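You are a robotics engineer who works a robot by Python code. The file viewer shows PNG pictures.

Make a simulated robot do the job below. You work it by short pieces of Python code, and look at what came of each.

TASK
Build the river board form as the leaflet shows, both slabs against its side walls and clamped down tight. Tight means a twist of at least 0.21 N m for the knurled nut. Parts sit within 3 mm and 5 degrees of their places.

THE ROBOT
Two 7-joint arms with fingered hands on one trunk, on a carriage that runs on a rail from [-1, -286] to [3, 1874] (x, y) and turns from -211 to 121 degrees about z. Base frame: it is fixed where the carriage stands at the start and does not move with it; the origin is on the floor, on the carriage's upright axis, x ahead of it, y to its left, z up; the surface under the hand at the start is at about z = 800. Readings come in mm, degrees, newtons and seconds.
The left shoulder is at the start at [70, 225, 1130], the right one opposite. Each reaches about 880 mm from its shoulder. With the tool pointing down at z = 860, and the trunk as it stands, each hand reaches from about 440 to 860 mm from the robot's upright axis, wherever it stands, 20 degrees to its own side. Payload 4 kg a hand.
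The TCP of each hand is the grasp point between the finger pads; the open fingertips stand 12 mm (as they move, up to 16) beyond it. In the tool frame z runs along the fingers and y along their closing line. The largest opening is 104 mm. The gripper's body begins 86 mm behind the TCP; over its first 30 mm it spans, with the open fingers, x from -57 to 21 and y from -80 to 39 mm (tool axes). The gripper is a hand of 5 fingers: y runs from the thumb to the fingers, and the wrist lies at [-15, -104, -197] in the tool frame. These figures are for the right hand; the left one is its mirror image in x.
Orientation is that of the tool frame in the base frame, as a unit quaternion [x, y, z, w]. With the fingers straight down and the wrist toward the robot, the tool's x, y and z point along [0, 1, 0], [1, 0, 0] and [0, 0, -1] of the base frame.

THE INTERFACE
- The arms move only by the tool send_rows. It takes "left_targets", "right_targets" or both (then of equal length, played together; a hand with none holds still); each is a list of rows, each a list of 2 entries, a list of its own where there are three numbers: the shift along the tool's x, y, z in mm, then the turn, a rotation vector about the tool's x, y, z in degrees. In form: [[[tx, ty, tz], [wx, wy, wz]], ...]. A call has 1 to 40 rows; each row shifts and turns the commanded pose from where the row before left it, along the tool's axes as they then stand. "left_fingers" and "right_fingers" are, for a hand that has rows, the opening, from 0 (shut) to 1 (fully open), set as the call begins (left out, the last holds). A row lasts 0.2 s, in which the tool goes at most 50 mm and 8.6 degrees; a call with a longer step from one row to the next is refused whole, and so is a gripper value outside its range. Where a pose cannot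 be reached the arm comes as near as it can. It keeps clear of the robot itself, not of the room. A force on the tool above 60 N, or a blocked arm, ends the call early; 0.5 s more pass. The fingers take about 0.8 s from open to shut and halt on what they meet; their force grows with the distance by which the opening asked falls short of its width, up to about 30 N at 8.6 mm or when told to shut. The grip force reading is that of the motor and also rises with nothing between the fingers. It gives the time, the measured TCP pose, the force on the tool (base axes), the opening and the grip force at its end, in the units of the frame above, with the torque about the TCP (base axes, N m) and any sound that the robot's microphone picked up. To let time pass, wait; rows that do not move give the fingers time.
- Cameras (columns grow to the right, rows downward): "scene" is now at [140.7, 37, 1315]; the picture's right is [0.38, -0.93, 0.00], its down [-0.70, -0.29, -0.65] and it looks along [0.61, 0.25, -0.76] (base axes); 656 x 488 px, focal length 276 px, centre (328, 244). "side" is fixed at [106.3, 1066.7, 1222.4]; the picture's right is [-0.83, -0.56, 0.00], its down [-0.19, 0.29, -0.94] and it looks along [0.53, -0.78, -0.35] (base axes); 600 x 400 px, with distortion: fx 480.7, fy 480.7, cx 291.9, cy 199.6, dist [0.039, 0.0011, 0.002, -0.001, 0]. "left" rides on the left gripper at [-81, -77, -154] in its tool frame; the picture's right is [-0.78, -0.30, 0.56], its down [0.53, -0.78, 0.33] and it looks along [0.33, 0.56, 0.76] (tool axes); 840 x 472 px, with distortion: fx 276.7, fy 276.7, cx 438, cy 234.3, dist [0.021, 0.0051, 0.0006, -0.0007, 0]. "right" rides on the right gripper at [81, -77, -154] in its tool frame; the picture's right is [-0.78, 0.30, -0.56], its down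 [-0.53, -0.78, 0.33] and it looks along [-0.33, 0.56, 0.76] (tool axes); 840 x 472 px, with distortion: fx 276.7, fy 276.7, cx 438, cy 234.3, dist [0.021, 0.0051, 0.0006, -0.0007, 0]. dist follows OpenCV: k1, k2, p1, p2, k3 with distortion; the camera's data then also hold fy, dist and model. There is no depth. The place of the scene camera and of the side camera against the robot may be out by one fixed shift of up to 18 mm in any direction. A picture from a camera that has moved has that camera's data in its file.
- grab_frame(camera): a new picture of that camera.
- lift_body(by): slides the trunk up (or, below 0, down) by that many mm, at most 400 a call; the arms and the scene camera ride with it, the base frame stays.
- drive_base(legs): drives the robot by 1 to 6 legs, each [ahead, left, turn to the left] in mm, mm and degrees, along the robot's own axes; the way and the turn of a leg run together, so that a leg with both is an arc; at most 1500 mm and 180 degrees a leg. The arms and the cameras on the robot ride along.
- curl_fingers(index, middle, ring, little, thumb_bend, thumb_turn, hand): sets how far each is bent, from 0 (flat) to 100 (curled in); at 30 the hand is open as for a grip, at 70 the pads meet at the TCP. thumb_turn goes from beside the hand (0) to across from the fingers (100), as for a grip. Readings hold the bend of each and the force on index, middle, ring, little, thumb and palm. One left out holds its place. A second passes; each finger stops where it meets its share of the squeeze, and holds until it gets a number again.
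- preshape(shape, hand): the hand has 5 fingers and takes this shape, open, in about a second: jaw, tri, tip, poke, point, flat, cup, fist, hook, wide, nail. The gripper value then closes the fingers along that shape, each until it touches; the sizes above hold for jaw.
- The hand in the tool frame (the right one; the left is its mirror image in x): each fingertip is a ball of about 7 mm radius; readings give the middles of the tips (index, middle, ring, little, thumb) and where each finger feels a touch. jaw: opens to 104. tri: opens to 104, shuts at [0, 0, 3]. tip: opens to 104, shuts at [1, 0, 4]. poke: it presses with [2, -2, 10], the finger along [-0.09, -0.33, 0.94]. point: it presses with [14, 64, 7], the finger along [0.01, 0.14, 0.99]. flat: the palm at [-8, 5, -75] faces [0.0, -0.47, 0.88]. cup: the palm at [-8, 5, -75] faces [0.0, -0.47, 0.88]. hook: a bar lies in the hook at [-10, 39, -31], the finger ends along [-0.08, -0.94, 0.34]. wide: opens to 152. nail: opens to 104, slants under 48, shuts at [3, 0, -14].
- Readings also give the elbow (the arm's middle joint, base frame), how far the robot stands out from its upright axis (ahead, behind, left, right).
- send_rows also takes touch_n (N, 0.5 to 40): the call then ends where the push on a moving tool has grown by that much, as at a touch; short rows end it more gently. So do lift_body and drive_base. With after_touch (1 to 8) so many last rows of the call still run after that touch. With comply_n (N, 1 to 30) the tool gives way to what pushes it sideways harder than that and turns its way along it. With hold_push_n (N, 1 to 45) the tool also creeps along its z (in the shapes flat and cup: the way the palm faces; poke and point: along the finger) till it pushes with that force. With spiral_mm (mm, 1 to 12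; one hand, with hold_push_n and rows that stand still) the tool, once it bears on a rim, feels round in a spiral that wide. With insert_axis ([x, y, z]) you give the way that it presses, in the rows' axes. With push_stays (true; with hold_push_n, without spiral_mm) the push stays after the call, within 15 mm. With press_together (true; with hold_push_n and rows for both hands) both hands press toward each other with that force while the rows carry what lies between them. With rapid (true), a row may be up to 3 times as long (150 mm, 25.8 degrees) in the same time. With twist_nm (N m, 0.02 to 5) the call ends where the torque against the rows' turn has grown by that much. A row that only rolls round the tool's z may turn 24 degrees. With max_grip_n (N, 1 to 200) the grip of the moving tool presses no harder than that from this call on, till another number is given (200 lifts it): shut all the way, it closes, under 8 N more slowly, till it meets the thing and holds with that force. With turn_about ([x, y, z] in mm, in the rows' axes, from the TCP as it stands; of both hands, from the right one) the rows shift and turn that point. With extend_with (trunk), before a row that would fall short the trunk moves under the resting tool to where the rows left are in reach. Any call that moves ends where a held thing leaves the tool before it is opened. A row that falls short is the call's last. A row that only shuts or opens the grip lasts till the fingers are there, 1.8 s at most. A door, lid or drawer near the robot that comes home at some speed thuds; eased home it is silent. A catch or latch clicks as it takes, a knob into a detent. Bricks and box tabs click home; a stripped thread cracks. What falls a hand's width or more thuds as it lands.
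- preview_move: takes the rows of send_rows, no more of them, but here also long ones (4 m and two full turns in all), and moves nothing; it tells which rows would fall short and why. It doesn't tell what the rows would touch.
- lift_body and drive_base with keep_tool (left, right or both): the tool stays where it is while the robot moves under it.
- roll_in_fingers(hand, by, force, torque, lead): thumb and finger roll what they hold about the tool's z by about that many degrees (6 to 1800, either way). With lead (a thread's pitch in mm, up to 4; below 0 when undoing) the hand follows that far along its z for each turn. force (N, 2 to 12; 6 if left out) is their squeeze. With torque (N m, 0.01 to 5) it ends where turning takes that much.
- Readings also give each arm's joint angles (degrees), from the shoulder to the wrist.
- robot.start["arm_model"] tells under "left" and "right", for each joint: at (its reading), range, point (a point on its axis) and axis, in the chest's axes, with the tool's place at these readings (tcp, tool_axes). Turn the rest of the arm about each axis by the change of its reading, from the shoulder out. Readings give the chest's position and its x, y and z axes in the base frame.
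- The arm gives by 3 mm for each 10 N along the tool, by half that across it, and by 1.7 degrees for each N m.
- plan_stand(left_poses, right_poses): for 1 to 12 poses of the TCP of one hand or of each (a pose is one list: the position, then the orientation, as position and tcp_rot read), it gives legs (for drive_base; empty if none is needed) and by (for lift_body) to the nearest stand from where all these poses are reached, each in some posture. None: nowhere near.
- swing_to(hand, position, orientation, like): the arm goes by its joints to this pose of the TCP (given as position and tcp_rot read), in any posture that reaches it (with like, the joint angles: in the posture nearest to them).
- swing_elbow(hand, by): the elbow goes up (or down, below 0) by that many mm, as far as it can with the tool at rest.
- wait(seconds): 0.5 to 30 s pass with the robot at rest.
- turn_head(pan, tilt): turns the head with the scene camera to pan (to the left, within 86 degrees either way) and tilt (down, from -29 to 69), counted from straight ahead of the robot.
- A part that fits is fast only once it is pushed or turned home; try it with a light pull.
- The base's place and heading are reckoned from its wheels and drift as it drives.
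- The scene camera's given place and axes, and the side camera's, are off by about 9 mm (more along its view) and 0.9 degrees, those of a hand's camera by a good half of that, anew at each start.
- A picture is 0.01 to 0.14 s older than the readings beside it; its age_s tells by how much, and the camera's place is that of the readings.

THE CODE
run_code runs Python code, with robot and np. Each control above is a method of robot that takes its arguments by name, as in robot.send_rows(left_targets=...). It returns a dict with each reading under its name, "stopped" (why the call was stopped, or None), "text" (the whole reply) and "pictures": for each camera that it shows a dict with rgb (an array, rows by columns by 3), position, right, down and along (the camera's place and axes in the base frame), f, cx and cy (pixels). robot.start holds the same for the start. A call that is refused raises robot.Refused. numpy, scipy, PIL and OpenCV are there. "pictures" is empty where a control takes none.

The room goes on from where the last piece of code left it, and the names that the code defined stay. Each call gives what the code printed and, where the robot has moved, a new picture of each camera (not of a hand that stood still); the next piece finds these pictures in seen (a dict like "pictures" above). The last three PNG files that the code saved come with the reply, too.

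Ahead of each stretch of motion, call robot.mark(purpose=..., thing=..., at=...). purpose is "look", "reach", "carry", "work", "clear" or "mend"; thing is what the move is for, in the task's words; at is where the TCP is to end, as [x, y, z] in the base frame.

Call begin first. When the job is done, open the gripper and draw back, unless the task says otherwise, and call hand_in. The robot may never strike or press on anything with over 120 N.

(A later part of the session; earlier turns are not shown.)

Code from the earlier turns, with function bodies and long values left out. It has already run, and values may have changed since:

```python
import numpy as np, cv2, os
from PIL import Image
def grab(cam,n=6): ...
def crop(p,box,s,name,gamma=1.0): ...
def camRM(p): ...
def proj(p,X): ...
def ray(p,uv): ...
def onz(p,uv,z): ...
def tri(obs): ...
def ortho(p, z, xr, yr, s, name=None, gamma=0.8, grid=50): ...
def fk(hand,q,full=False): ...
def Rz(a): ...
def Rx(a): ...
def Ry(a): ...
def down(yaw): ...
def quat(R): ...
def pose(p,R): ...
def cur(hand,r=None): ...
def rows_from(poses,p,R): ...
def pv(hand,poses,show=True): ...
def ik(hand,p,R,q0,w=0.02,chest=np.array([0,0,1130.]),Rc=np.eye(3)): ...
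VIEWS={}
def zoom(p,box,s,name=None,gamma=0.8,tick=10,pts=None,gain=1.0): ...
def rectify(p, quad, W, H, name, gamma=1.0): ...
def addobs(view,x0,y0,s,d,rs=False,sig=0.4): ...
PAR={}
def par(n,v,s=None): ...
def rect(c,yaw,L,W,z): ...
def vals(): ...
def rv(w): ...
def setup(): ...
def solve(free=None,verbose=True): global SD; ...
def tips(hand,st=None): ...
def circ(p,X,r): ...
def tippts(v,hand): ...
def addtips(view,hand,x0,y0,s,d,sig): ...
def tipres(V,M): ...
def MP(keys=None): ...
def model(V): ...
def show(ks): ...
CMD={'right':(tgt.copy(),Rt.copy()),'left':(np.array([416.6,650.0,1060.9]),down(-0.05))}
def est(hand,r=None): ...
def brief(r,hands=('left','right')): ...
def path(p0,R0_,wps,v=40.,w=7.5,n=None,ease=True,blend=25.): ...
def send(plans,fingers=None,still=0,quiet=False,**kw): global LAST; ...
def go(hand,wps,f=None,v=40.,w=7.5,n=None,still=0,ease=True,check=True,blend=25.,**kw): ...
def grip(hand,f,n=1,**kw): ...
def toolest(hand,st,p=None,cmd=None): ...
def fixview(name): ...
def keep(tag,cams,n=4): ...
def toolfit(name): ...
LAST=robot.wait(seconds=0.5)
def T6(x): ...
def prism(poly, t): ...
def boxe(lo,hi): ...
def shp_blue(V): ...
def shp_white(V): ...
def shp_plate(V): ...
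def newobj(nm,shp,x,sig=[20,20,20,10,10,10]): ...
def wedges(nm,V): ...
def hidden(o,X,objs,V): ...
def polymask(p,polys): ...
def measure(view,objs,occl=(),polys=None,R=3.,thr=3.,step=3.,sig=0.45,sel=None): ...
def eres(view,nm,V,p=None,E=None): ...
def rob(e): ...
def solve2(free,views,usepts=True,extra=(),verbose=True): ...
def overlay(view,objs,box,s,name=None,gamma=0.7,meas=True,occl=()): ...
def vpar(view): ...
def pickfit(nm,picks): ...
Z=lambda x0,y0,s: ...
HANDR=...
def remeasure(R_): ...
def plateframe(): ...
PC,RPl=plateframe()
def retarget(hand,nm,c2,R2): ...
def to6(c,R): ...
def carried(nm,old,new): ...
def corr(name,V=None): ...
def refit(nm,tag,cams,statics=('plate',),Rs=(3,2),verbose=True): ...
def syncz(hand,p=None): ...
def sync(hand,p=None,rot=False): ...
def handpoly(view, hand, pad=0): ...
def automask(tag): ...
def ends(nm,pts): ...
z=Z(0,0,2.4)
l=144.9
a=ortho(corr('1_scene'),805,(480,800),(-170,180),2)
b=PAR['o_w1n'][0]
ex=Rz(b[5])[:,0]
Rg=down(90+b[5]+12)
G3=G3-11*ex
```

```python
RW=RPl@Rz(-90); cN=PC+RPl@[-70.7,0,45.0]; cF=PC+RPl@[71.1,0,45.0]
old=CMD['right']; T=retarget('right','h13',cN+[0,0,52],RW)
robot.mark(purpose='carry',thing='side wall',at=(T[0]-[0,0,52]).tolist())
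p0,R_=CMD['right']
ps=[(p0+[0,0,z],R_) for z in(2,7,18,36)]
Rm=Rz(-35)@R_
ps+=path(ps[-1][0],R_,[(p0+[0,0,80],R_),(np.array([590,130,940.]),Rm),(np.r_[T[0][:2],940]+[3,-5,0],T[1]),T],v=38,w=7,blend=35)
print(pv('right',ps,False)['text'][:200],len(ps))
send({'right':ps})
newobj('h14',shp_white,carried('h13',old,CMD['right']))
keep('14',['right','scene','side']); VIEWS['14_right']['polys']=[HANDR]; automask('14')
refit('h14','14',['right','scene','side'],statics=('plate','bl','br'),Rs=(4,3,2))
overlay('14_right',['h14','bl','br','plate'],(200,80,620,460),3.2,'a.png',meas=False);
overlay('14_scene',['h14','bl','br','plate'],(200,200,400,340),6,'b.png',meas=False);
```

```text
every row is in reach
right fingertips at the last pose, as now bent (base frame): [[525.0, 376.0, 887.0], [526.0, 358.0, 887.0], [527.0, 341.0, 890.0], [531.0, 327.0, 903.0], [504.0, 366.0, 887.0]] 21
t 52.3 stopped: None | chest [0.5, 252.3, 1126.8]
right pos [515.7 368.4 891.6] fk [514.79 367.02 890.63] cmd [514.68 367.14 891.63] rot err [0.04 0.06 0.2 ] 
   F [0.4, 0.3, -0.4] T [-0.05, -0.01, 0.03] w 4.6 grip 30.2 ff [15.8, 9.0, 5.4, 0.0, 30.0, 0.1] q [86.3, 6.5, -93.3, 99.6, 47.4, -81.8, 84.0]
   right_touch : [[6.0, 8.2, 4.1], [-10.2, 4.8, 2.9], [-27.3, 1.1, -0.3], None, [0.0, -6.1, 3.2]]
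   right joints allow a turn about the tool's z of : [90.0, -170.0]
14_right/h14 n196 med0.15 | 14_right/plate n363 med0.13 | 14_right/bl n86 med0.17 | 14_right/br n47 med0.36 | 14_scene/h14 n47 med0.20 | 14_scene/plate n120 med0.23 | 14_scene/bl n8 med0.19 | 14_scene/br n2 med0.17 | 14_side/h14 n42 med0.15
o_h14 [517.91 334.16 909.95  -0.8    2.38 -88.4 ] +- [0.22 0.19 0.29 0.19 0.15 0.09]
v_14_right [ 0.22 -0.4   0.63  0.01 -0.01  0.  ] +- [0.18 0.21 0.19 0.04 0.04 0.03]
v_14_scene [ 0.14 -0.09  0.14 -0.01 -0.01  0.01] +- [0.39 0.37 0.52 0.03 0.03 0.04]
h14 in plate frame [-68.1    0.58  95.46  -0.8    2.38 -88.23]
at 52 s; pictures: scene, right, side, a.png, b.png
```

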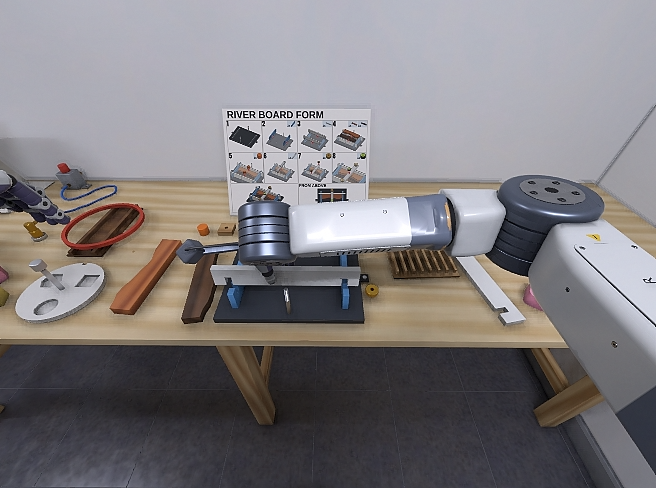

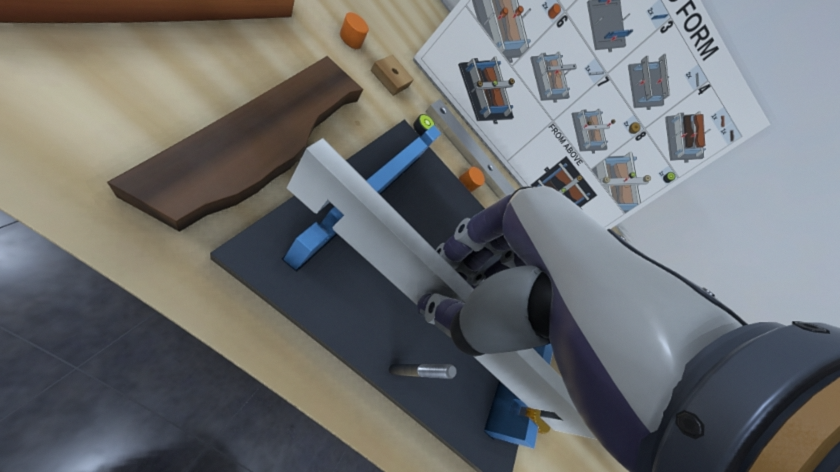

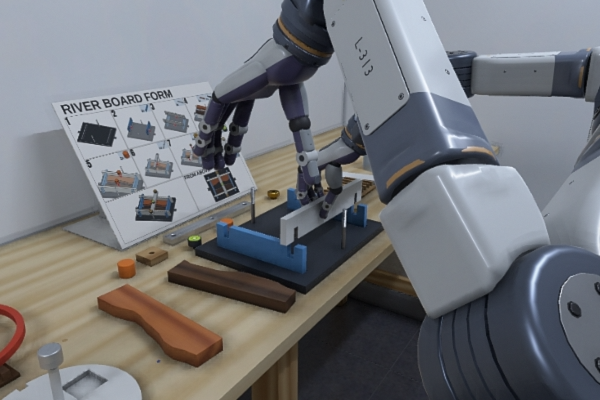

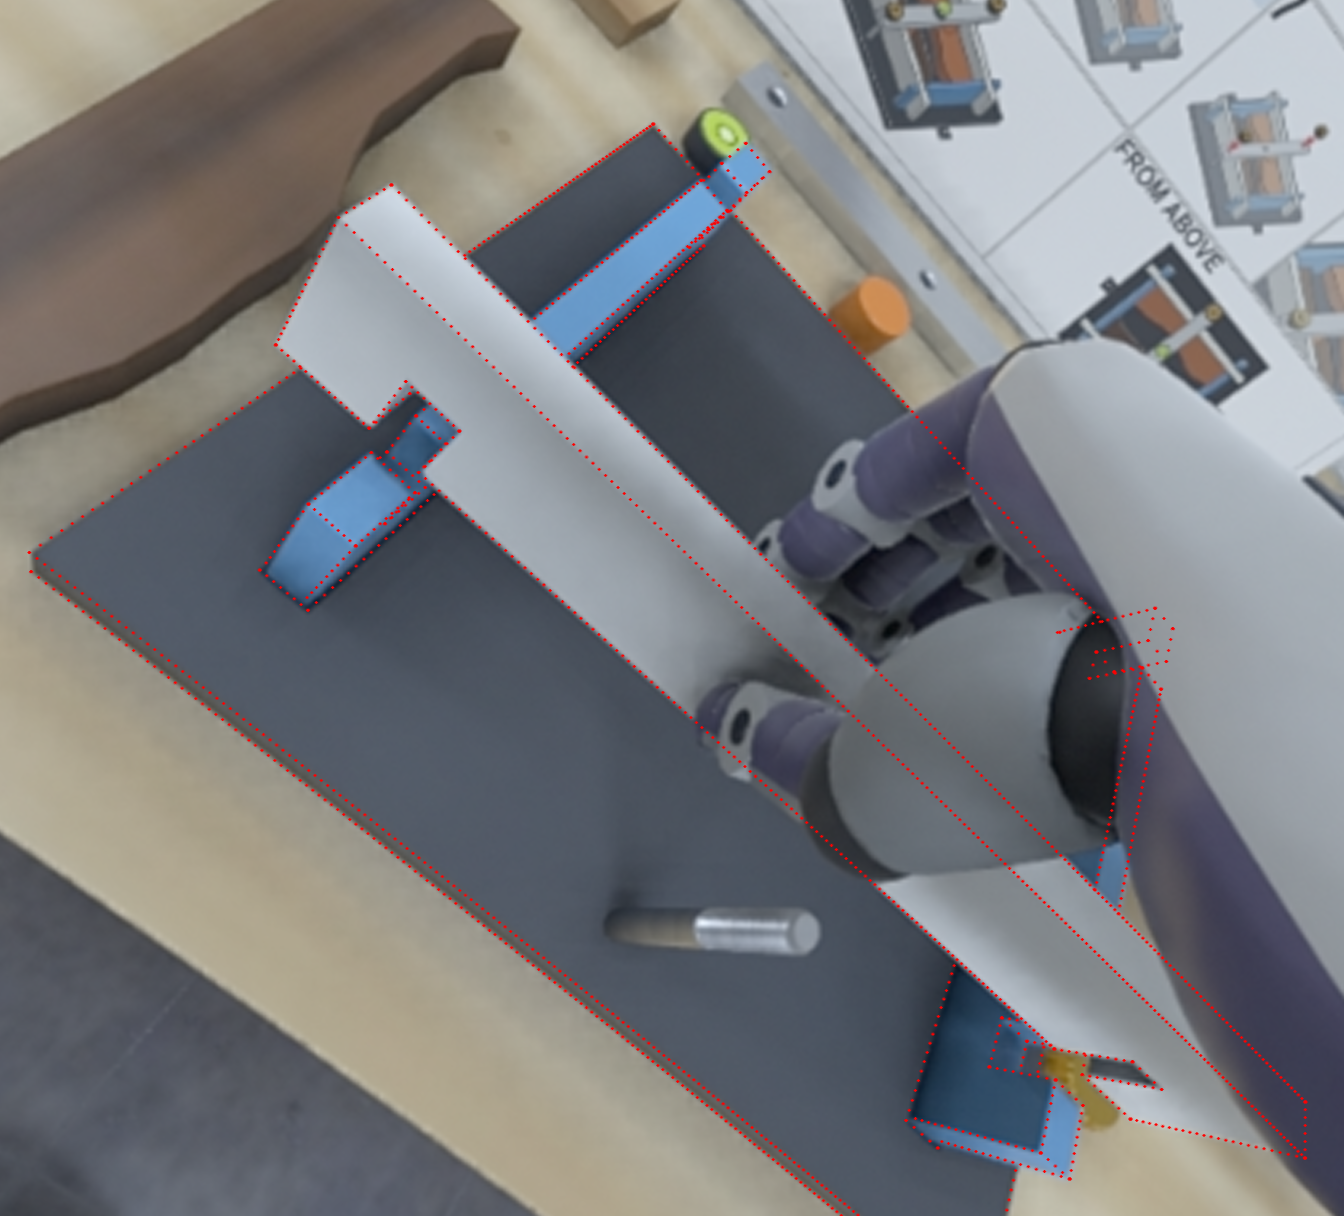

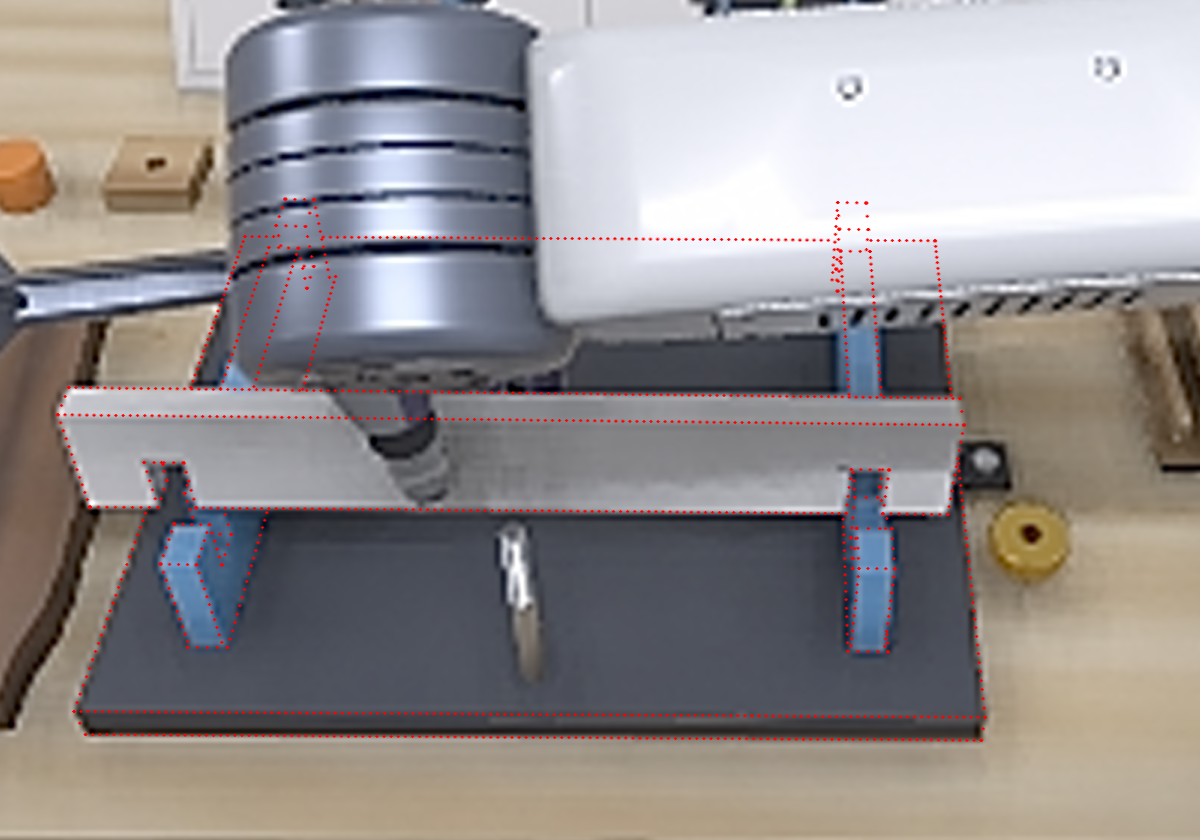

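```python
for nm in('bl','br'):
    PAR['o_'+nm][1]=to6(PC+RPl@[0,116 if nm=='bl' else -116,45],RPl); PAR['o_'+nm][2]=np.array([1,1,.5,.3,.1,.4])
solve2(['o_bl','o_br','o_h14','v_14_right'],['12_right','13_right','14_right','12_scene','13_scene','12_side','14_side','14_scene'],verbose=False)
for nm in('bl','br'): ends(nm,[[-70.9,0,0],[70.9,0,0]])
def notchmid(sx):
    return np.mean([T6(PAR['o_'+nm][0])[0]+T6(PAR['o_'+nm][0])[1]@[sx*70.9,0,0] for nm in('bl','br')],axis=0)
cN=np.r_[notchmid(-1)[:2],PC[2]+45]; cF=np.r_[notchmid(1)[:2],PC[2]+45]; print(cN,cF)
old=CMD['right']; T=retarget('right','h14',cN+[0,0,48],RW)
go('right',[T],n=3)
newobj('h15',shp_white,carried('h14',old,CMD['right']))
keep('15',['right','scene','side']); VIEWS['15_right']['polys']=[HANDR]; automask('15')
refit('h15','15',['right','scene','side'],statics=('plate','bl','br'),Rs=(3,2))
ends('h15',[[-116,0,-45],[116,0,-45]])
overlay('15_right',['h15','bl','br','plate'],(200,80,620,460),3.2,'a.png',meas=False);
```

```text
[-70.7  116.04  44.82]
[ 71.1  116.15  44.84]
[ -70.89 -116.3    45.17]
[  70.9  -115.41   45.1 ]
[515.22 333.46 859.5 ] [657.02 333.55 859.5 ]
t 53.3 stopped: None | chest [0.7, 252.1, 1126.8]
right pos [513.4 365.  887.6] fk [513.45 364.75 886.42] cmd [513.35 365.74 887.84] rot err [ 0.02  0.14 -0.16] 
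   F [-0.4, -1.0, -2.0] T [0.05, 0.0, 0.0] w 4.6 grip 30.0 ff [15.8, 8.8, 4.7, 0.1, 29.5, 0.0] q [86.5, 4.7, -94.2, 98.7, 47.1, -85.1, 85.6]
   right_touch : [[5.8, 8.3, 3.7], [-9.8, 5.4, 2.7], [-27.4, 2.0, 0.1], None, [0.2, -5.8, 3.2]]
   right joints allow a turn about the tool's z of : [80.0, -170.0]
15_right/h15 n194 med0.15 | 15_right/plate n348 med0.11 | 15_right/bl n68 med0.30 | 15_right/br n43 med0.12 | 15_scene/h15 n39 med0.19 | 15_scene/plate n119 med0.22 | 15_scene/bl n8 med0.10 | 15_scene/br n2 med0.15 | 15_side/h15 n39 med0.10
o_h15 [515.01 332.3  906.19  -0.1    2.41 -89.77] +- [0.24 0.19 0.3  0.19 0.14 0.09]
v_15_right [ 0.09  0.22  0.05  0.09 -0.05  0.13] +- [0.17 0.2  0.19 0.04 0.04 0.02]
v_15_scene [ 0.19 -0.13  0.05 -0.02 -0.01  0.01] +- [0.39 0.37 0.53 0.03 0.03 0.04]
h15 in plate frame [-71.    -1.29  91.7   -0.1    2.41 -89.61]
[-71.89 116.5   51.61]
[ -70.3  -115.29   41.87]
at 53 s; pictures: scene, right, side, a.png
```

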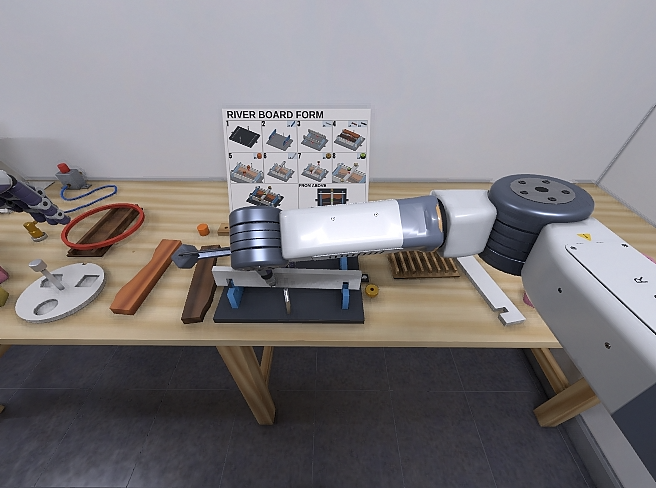

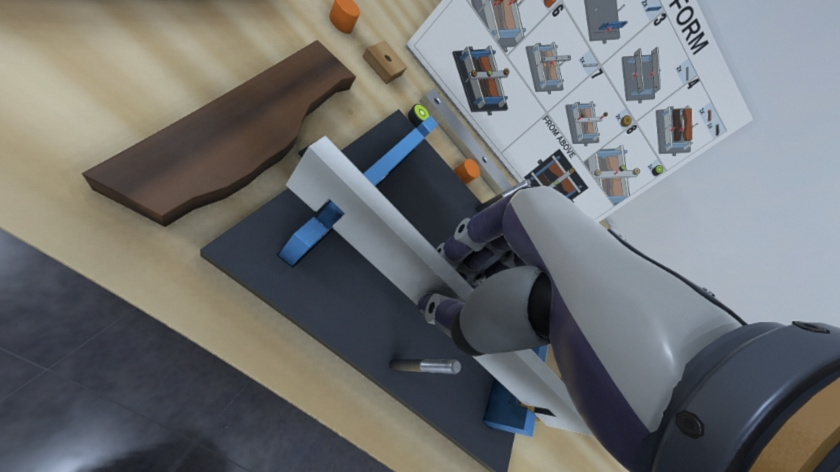

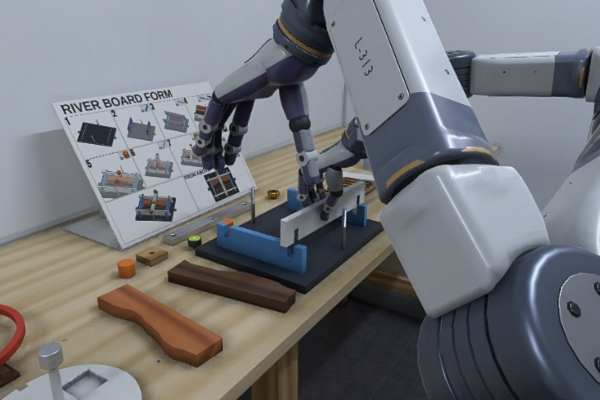

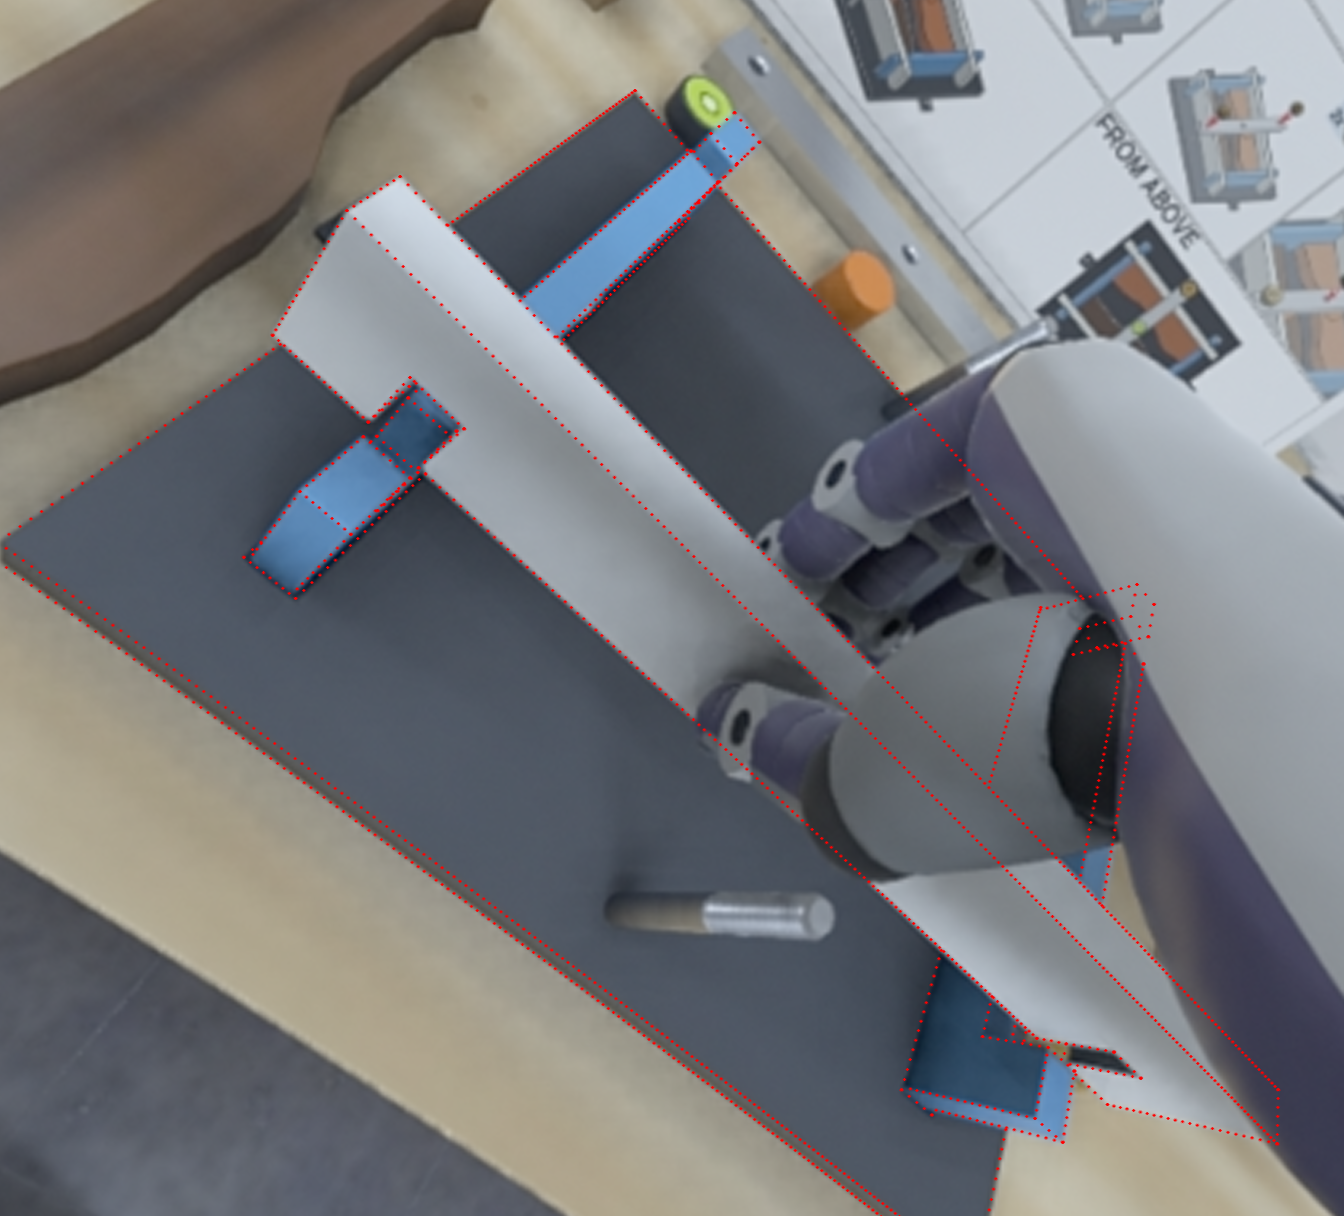

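```python
old=CMD['right']
ps=[retarget('right','h15',cN+[0,0,h],RW@Ry(a)) for h,a in[(45,0.3),(41,-0.2),(36,-0.6),(31,-0.9),(26,-1.1),(21,-1.2),(16,-1.2),(11,-1.2),(6,-1.2),(2,-1.2),(-1,-1.2),(-4,-1.2)]]
send({'right':ps},touch_n=7)
keep('16',['right','scene','side']); VIEWS['16_right']['polys']=[HANDR]; automask('16')
P=syncz('right',VIEWS['16_right']); print(P)
x=PAR['o_h15'][0].copy(); newobj('h16',shp_white,np.r_[cN[:2],x[2]+P[2]-old[0][2]+0.5,0,0.5,-90.1])
refit('h16','16',['right','scene','side'],statics=('plate','bl','br'),Rs=(4,3,2))
ends('h16',[[-116,0,-45],[116,0,-45]])
overlay('16_right',['h16','bl','br','plate'],(200,80,620,460),3.2,'a.png',meas=False);
overlay('16_scene',['h16','bl','br','plate'],(200,230,400,340),6,'b.png',meas=False);
```

```text
t 56.5 stopped: stopped in row 12 (right hand): the force on the tool changed by as much as was asked; the commanded pose now lies on the row's line, as far along as the tool got | chest [0.3, 252.1, 1126.7]
right pos [514.4 365.8 838.7] fk [513.74 365.57 838.71] cmd [513.82 365.68 835.07] rot err [ 0.31 -0.01 -0.06] 
   F [-0.2, -0.1, 0.5] T [0.06, 0.02, -0.05] w 4.6 grip 30.3 ff [17.0, 8.9, 4.1, 0.1, 29.9, 0.0] q [82.6, 2.2, -98.2, 95.0, 43.0, -84.5, 85.6]
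   right_touch : [[6.1, 8.4, 4.8], [-10.1, 4.8, 3.0], [-26.3, 2.1, 0.0], None, [-0.8, -6.4, 4.0]]
   right joints allow a turn about the tool's z of : [70.0, -150.0]
   stopped in row 12 (right hand) : the force on the tool changed by as much as was asked; the commanded pose now lies on the row's line, as far along as the tool got
[514.43 366.26 838.66]
16_right/h16 n175 med0.12 | 16_right/plate n383 med0.13 | 16_right/bl n108 med0.29 | 16_right/br n25 med0.41 | 16_scene/plate n107 med0.21 | 16_scene/bl n1 med0.11 | 16_side/h16 n46 med0.19
o_h16 [515.12 333.67 859.89   0.32  -0.19 -89.94] +- [0.26 0.17 0.36 0.2  0.15 0.1 ]
v_16_right [-0.33  0.8   0.33 -0.15 -0.04 -0.01] +- [0.12 0.14 0.21 0.04 0.04 0.02]
v_16_scene [ 0.14 -0.08  0.16 -0.01 -0.01  0.01] +- [0.4  0.41 0.58 0.04 0.03 0.04]
h16 in plate frame [-70.89   0.08  45.4    0.32  -0.19 -89.77]
[-71.09 115.93   0.02]
[ -70.18 -116.06    0.78]
at 57 s; pictures: scene, right, side, a.png, b.png
```

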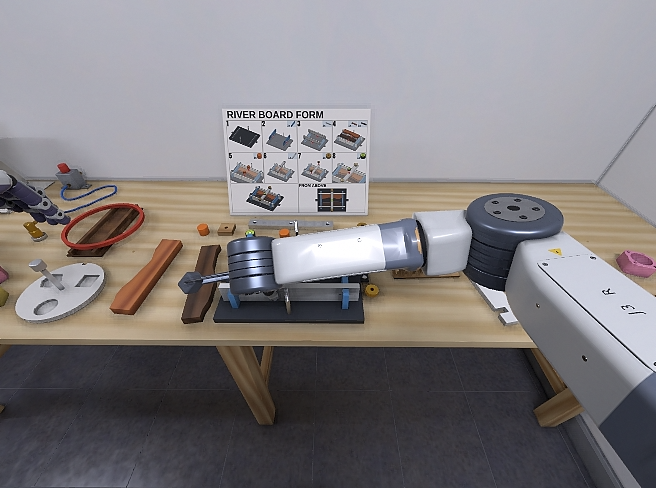

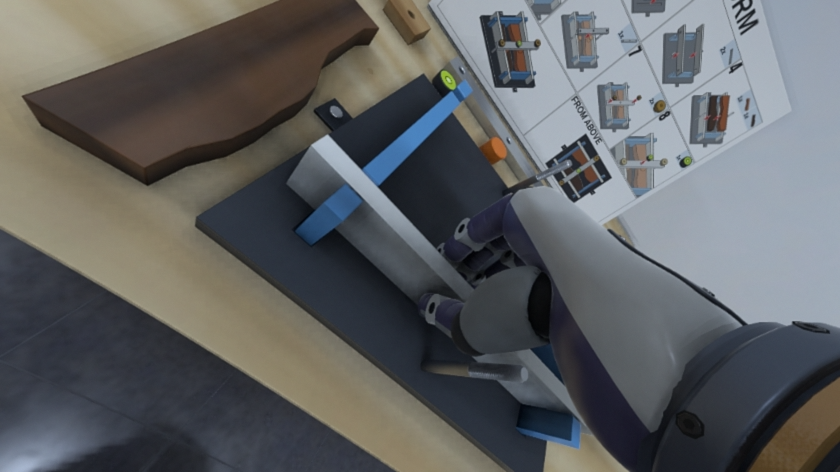

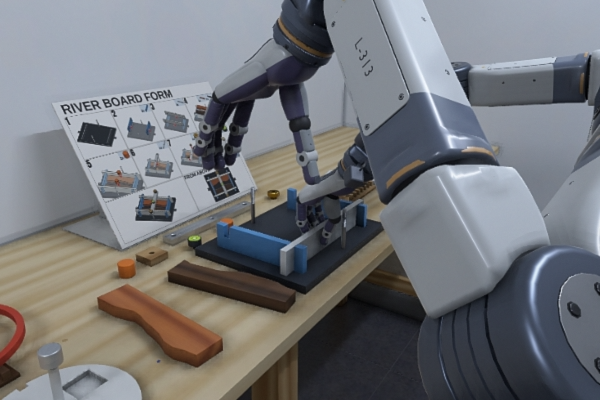

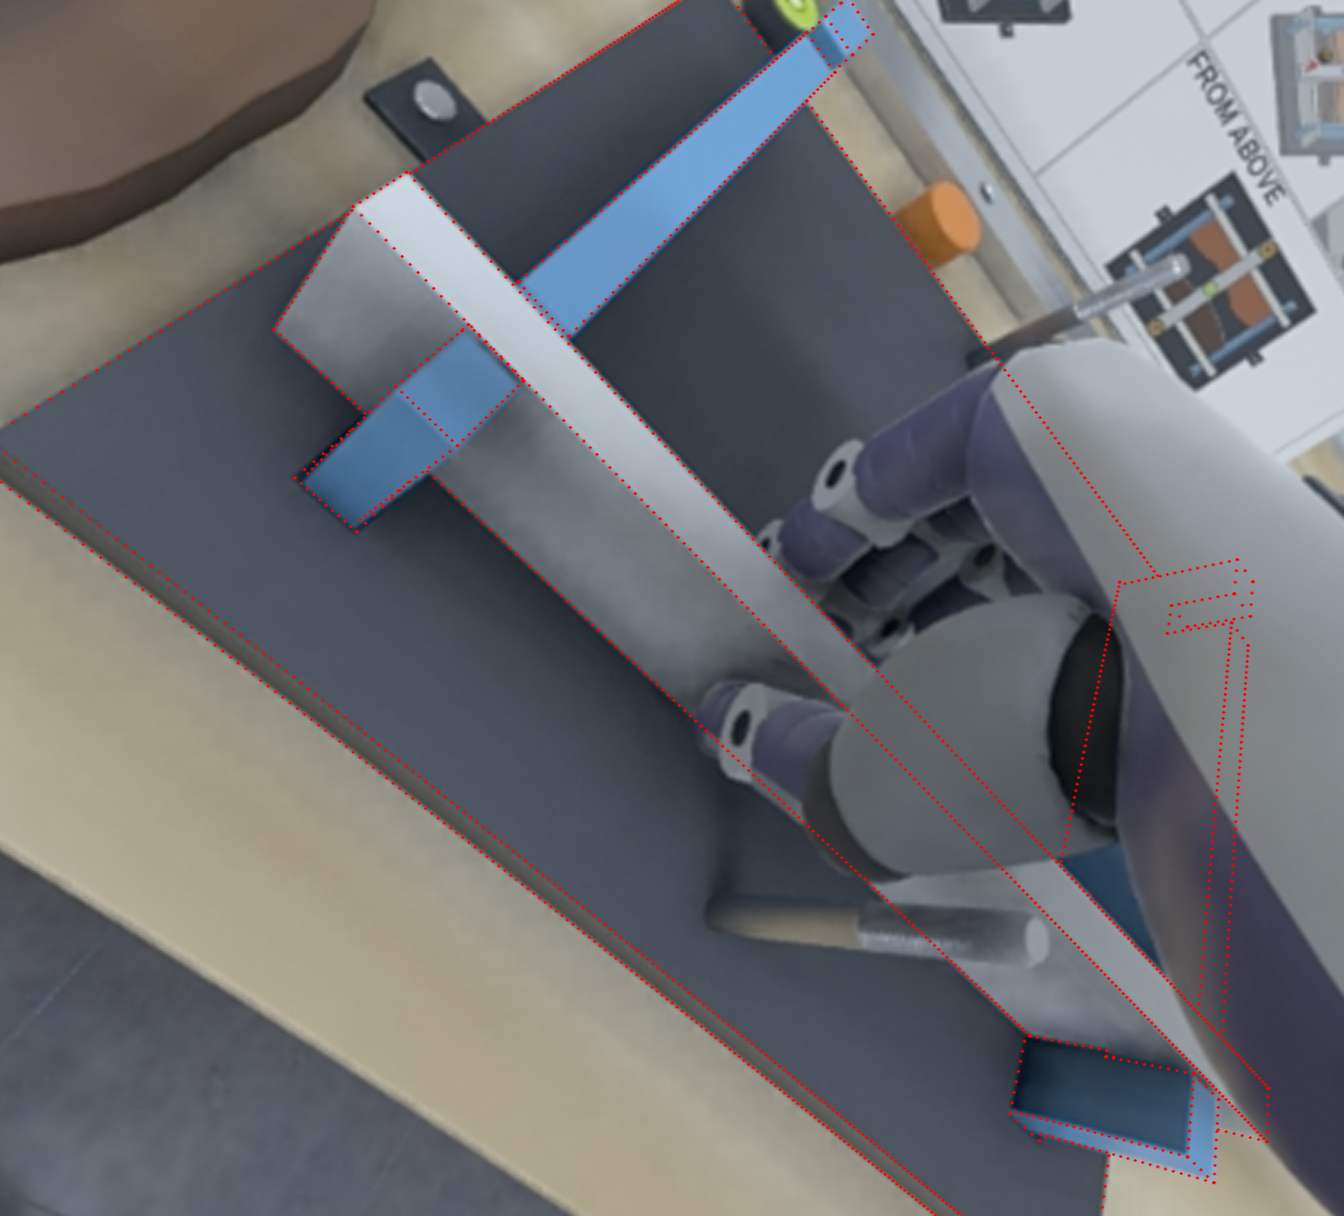

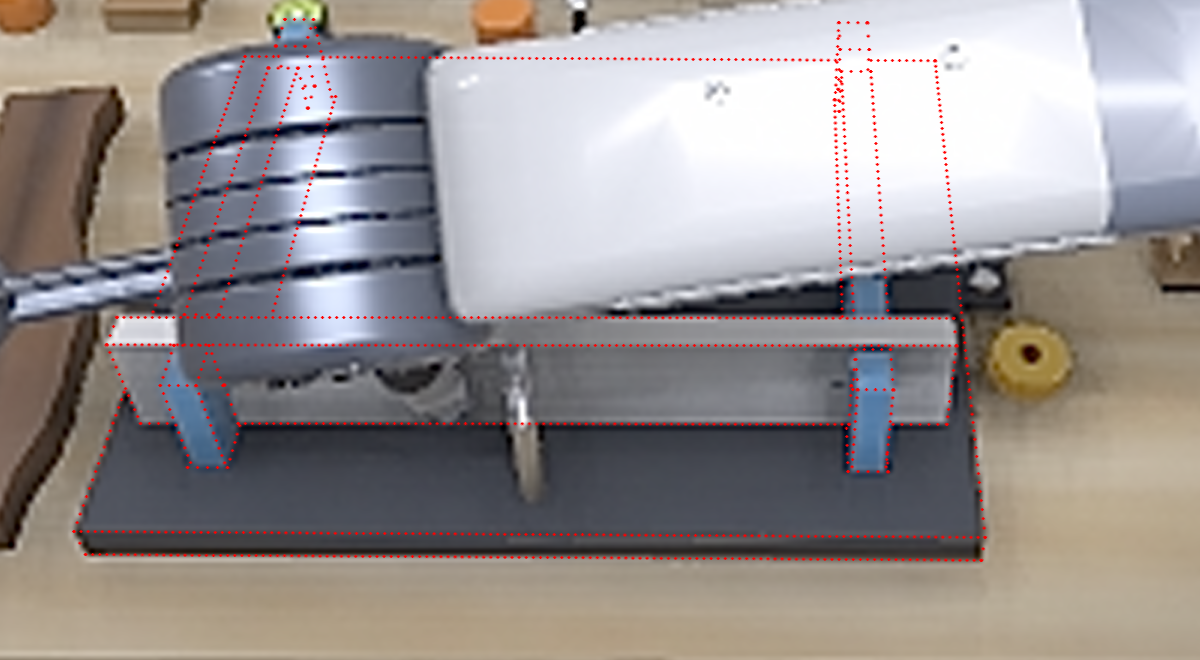

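```python
newobj('wn',shp_white,to6(cN,RPl@Rz(-89.85)))
CH=np.array([0.5,252.3,1126.7])
c2,R2=T6(PAR['o_w2n'][0]); cw=c2+R2@[0,0,-22.5]; ex=R2[:,0]; yw=PAR['o_w2n'][0][5]; print(cw,yw)
Rg=down(yw-90+8); G4=np.r_[(cw-13*ex)[:2],812.0]
q=np.array(LAST['right_joint angles'])
for nm,p,R in[('pre',G4+[0,0,60],Rg),('pick',G4,Rg)]:
    q,e,ea,el=ik('right',p,R,q,chest=CH); print(nm,q.round(0),round(e,1),round(ea,1),el.round(0))
RH=np.array([[0,0,1],[1,0,0],[0,1,0.]])   # tool x=+y, y=+z, z=+x
qp=q
for hp in([640,290,1040],[620,290,1030],[650,290,1020],[660,280,1000]):
    q,e,ea,el=ik('right',hp,RH,qp,chest=CH); print('R',hp,q.round(0),round(e,1),round(ea,1),el.round(0))
    for dz in(0,55):
        q,e,ea,el=ik('left',np.array(hp)+[0,45,2.5+dz],down(-12),np.array([50,30,-50,100,25,-95,60.]),chest=CH); print('  L',q.round(0),round(e,1),round(ea,1),el.round(0))
p0,R_=CMD['right']
ps=[(p0+[0,0,z],R_) for z in(8,24)]
ps+=path(ps[-1][0],R_,[(p0+[0,0,90],R_),(np.r_[G4[:2],925]+[-10,30,0],Rg),(G4+[0,0,30],Rg),(G4,Rg)],v=45,blend=40)
print(len(ps),pv('right',ps,False)['text'])
```

```text
[ 605.51 -101.61  805.84] 11.910269230350666
pre [ 88.  50. -97.  94.  54. -98. 115.] 0.0 0.0 [ 304. -220. 1115.]
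pick [ 82.  48. -98.  92.  51. -93. 118.] 0.0 0.0 [ 308. -214. 1090.]
R [640, 290, 1040] [  77.   12. -107.   92.  -51.  -97.  108.] 0.0 0.0 [ 397.  -23. 1044.]
  L [ 79.  24. -54.  90.  52. -94.  40.] 0.0 0.0 [ 384.  600. 1079.]
  L [ 86.  22. -54.  86.  56. -97.  38.] 0.0 0.0 [ 391.  592. 1117.]
R [620, 290, 1030] [  74.   12. -107.   95.  -54.  -99.  106.] 0.0 0.0 [ 392.  -27. 1029.]
  L [ 78.  26. -55.  95.  52. -94.  43.] 0.0 0.0 [ 379.  612. 1072.]
  L [ 85.  25. -55.  92.  57. -97.  42.] 0.0 0.0 [ 386.  605. 1111.]
R [650, 290, 1020] [  75.   11. -109.   88.  -52.  -97.  111.] 0.0 0.0 [ 396.  -17. 1035.]
  L [ 77.  23. -54.  89.  50. -92.  38.] 0.0 0.0 [ 383.  597. 1066.]
  L [ 84.  22. -54.  85.  54. -95.  37.] 0.0 0.0 [ 391.  590. 1103.]
R [660, 280, 1000] [  74.   11. -110.   85.  -53.  -96.  115.] 0.0 0.0 [ 393.  -19. 1027.]
  L [ 75.  21. -54.  86.  47. -90.  38.] 0.0 0.0 [ 385.  586. 1054.]
  L [ 82.  20. -54.  83.  51. -93.  37.] 0.0 0.0 [ 393.  580. 1091.]
19 every row is in reach
right fingertips at the last pose, as now bent (base frame): [[601.0, -113.0, 810.0], [585.0, -116.0, 811.0], [569.0, -119.0, 814.0], [555.0, -125.0, 826.0], [589.0, -95.0, 811.0]]
at 57 s; pictures: scene, side
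```

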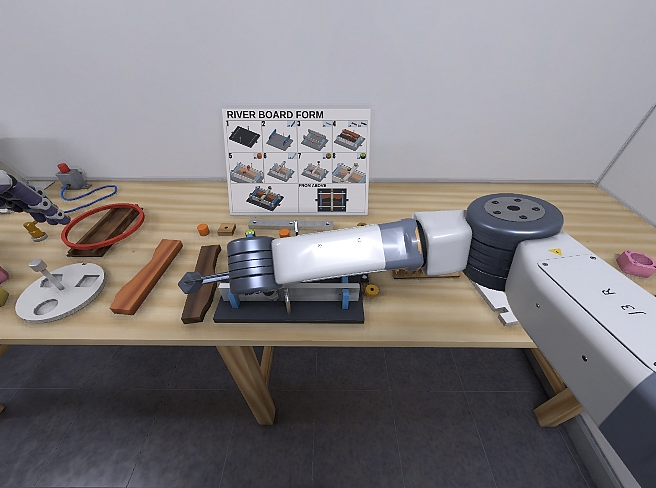

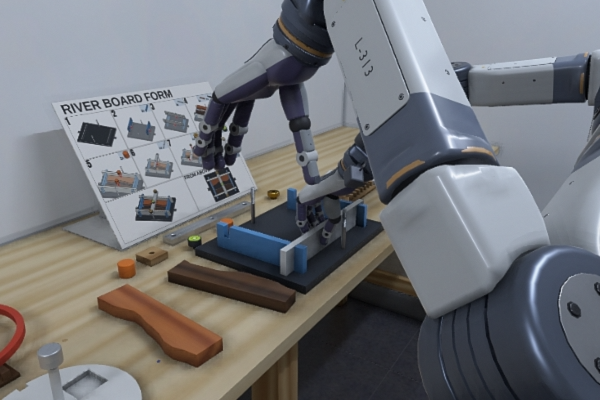

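```python
robot.mark(purpose='clear',thing='side wall',at=[514,366,910.])
p0,R_=CMD['right']
send({'right':[(p0+[0,0,z],R_) for z in(0,0,0,6,20,42,68)]},{'right':28/104},quiet=True)
robot.mark(purpose='reach',thing='flat side wall',at=G4.tolist())
go('right',[(p0+[5,-40,95],Rz(-8)@R_),(np.r_[G4[:2],915]+[-10,30,0],Rg),(G4+[0,0,28],Rg)],f=57/104,v=45,blend=40)
print(LAST['right_fingertips'])
keep('17',['right','scene','side']); automask('17')
MIDR=[(400,365),(402,335),(450,315),(470,290),(520,268),(500,275),(455,275),(428,245),(440,218),(505,188),(545,182),(840,182),(840,472),(560,472),(552,355),(470,378),(420,372)]
VIEWS['17_right']['polys']=[MIDR]
print(sync('right',VIEWS['17_right']))
refit(['w2n'],'17',['right','scene'],statics=('plate','bl','br','wn'),Rs=(3,2))
overlay('17_right',['w2n'],(100,60,700,472),2.4,'a.png',meas=False);
```

```text
t 62.6 stopped: None | chest [1.5, 253.1, 1127.5]
right pos [ 592.9 -104.   838. ] fk [ 593.23 -103.68  838.31] cmd [ 592.79 -104.3   840.  ] rot err [ 0.17  0.38 -0.1 ] 
   F [-0.6, -0.2, -0.1] T [-0.02, 0.0, -0.01] w 55.7 grip 0.0 ff [0.0, 0.0, 0.0, 0.0, 0.0, 0.0] q [82.3, 49.3, -94.6, 93.0, 51.2, -96.2, 115.7]
   right joints allow a turn about the tool's z of : [80.0, -250.0]
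[[5.8, 34.8, 4.1], [-10.8, 35.9, 4.0], [-27.9, 36.0, 0.1], [-43.3, 38.7, -11.9], [-0.4, -37.2, 2.9]]
[ 592.64 -104.11  838.35]
17_right/w2n n271 med0.40 | 17_scene/w2n n99 med0.32 | 17_scene/plate n182 med0.14 | 17_scene/bl n31 med0.12 | 17_scene/br n12 med0.15 | 17_scene/wn n112 med0.18
o_w2n [ 609.71 -124.07  808.16   86.45   -1.14   12.58] +- [0.55 0.49 0.55 0.45 0.17 0.1 ]
v_17_right [ 0.49  0.49 -0.3   0.03 -0.    0.01] +- [0.51 0.48 0.5  0.06 0.06 0.06]
v_17_scene [-0.29 -0.02  0.07 -0.01  0.01 -0.02] +- [0.34 0.36 0.44 0.03 0.03 0.03]
w2n in plate frame [  25.03 -457.38   -6.34   86.45   -1.14   12.74]
at 63 s; pictures: scene, right, side, a.png
```

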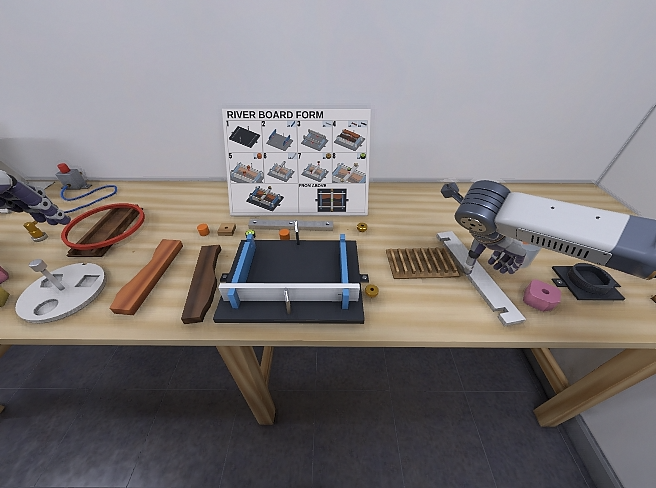

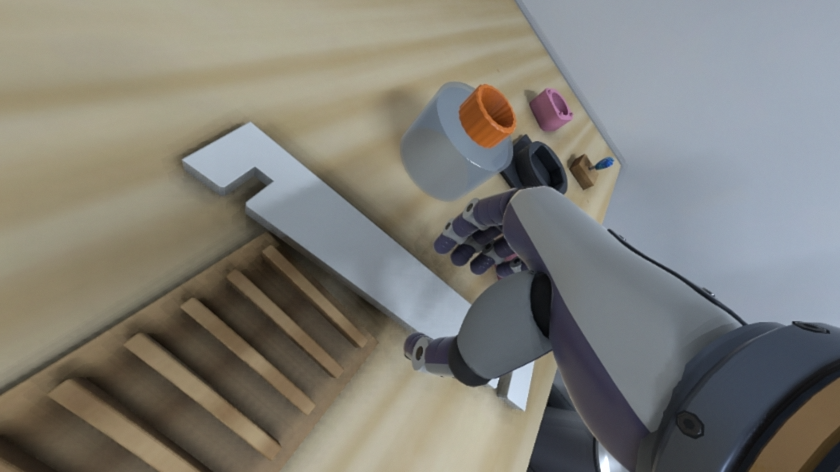

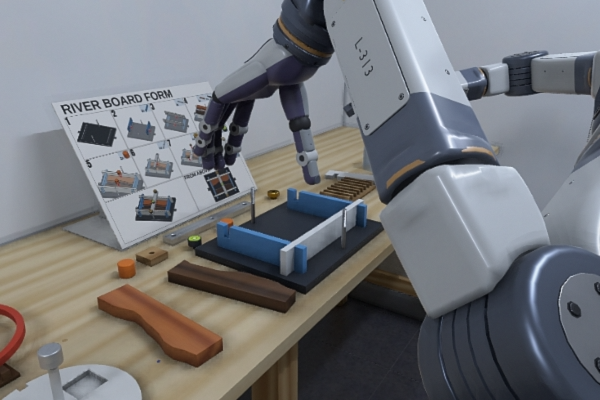

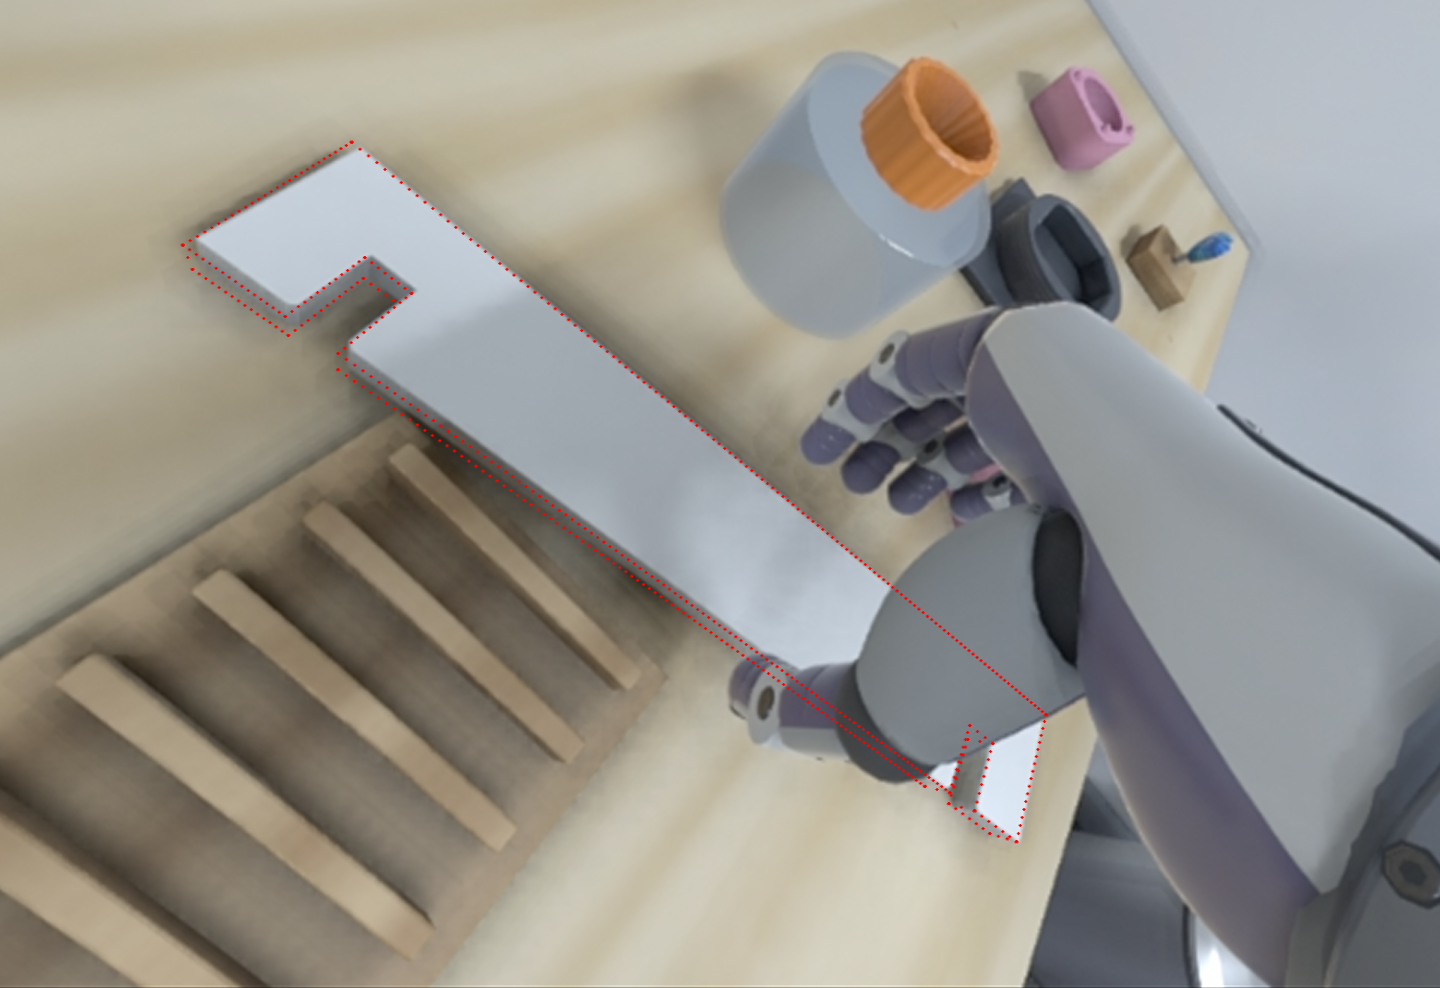

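```python
z=Z(100,60,2.4); l=144.9
newobj('w2n',shp_white,[610.1,-123.6,806.1,90,0,11.9],[5,5,.2,.1,.1,3])
pickfit('w2n',[('17_right',[l,6,0],z(360,148)),('17_right',[l,6,-45],z(194,238)),('17_right',[122.4,6,-45],z(293,308)),('17_right',[109.8,6,-45],z(347,345)),('17_right',[-l,6,-45],z(1021,841))])
PAR.pop('v_17_right')
refit(['w2n'],'17',['right','scene'],statics=('plate','bl','br','wn'),Rs=(1.5,1.5))
overlay('17_right',['w2n'],(100,60,700,472),2.4,'a.png',meas=False);
c2,R2=T6(PAR['o_w2n'][0]); cw=c2+R2@[0,0,-22.5]; ex=R2[:,0]; print(cw)
P,R=CMD['right']; print('wall centre in tool',R.T@(cw-P))
```

```text
w2n [ 610.25 -125.51  805.96   89.99   -0.05   11.94] res 0.97
17_right/w2n n339 med0.07 | 17_scene/w2n n97 med0.12 | 17_scene/plate n182 med0.15 | 17_scene/bl n31 med0.13 | 17_scene/br n12 med0.13 | 17_scene/wn n112 med0.19
17_right/w2n n341 med0.07 | 17_scene/w2n n97 med0.12 | 17_scene/plate n182 med0.15 | 17_scene/bl n31 med0.12 | 17_scene/br n12 med0.13 | 17_scene/wn n112 med0.19
o_w2n [ 609.9  -124.79  805.94   89.96   -0.04   11.69] +- [0.48 0.42 0.19 0.09 0.08 0.07]
v_17_right [-0.11  1.    0.63  0.02  0.02 -0.01] +- [0.47 0.43 0.25 0.06 0.05 0.06]
v_17_scene [-0.29 -0.08  0.2  -0.02  0.01 -0.01] +- [0.34 0.36 0.43 0.03 0.03 0.03]
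w2n in plate frame [  25.23 -458.1    -8.56   89.96   -0.04   11.86]
[ 605.34 -102.76  805.92]
wall centre in tool [12.41  3.05 32.42]
at 63 s; pictures: a.png
```

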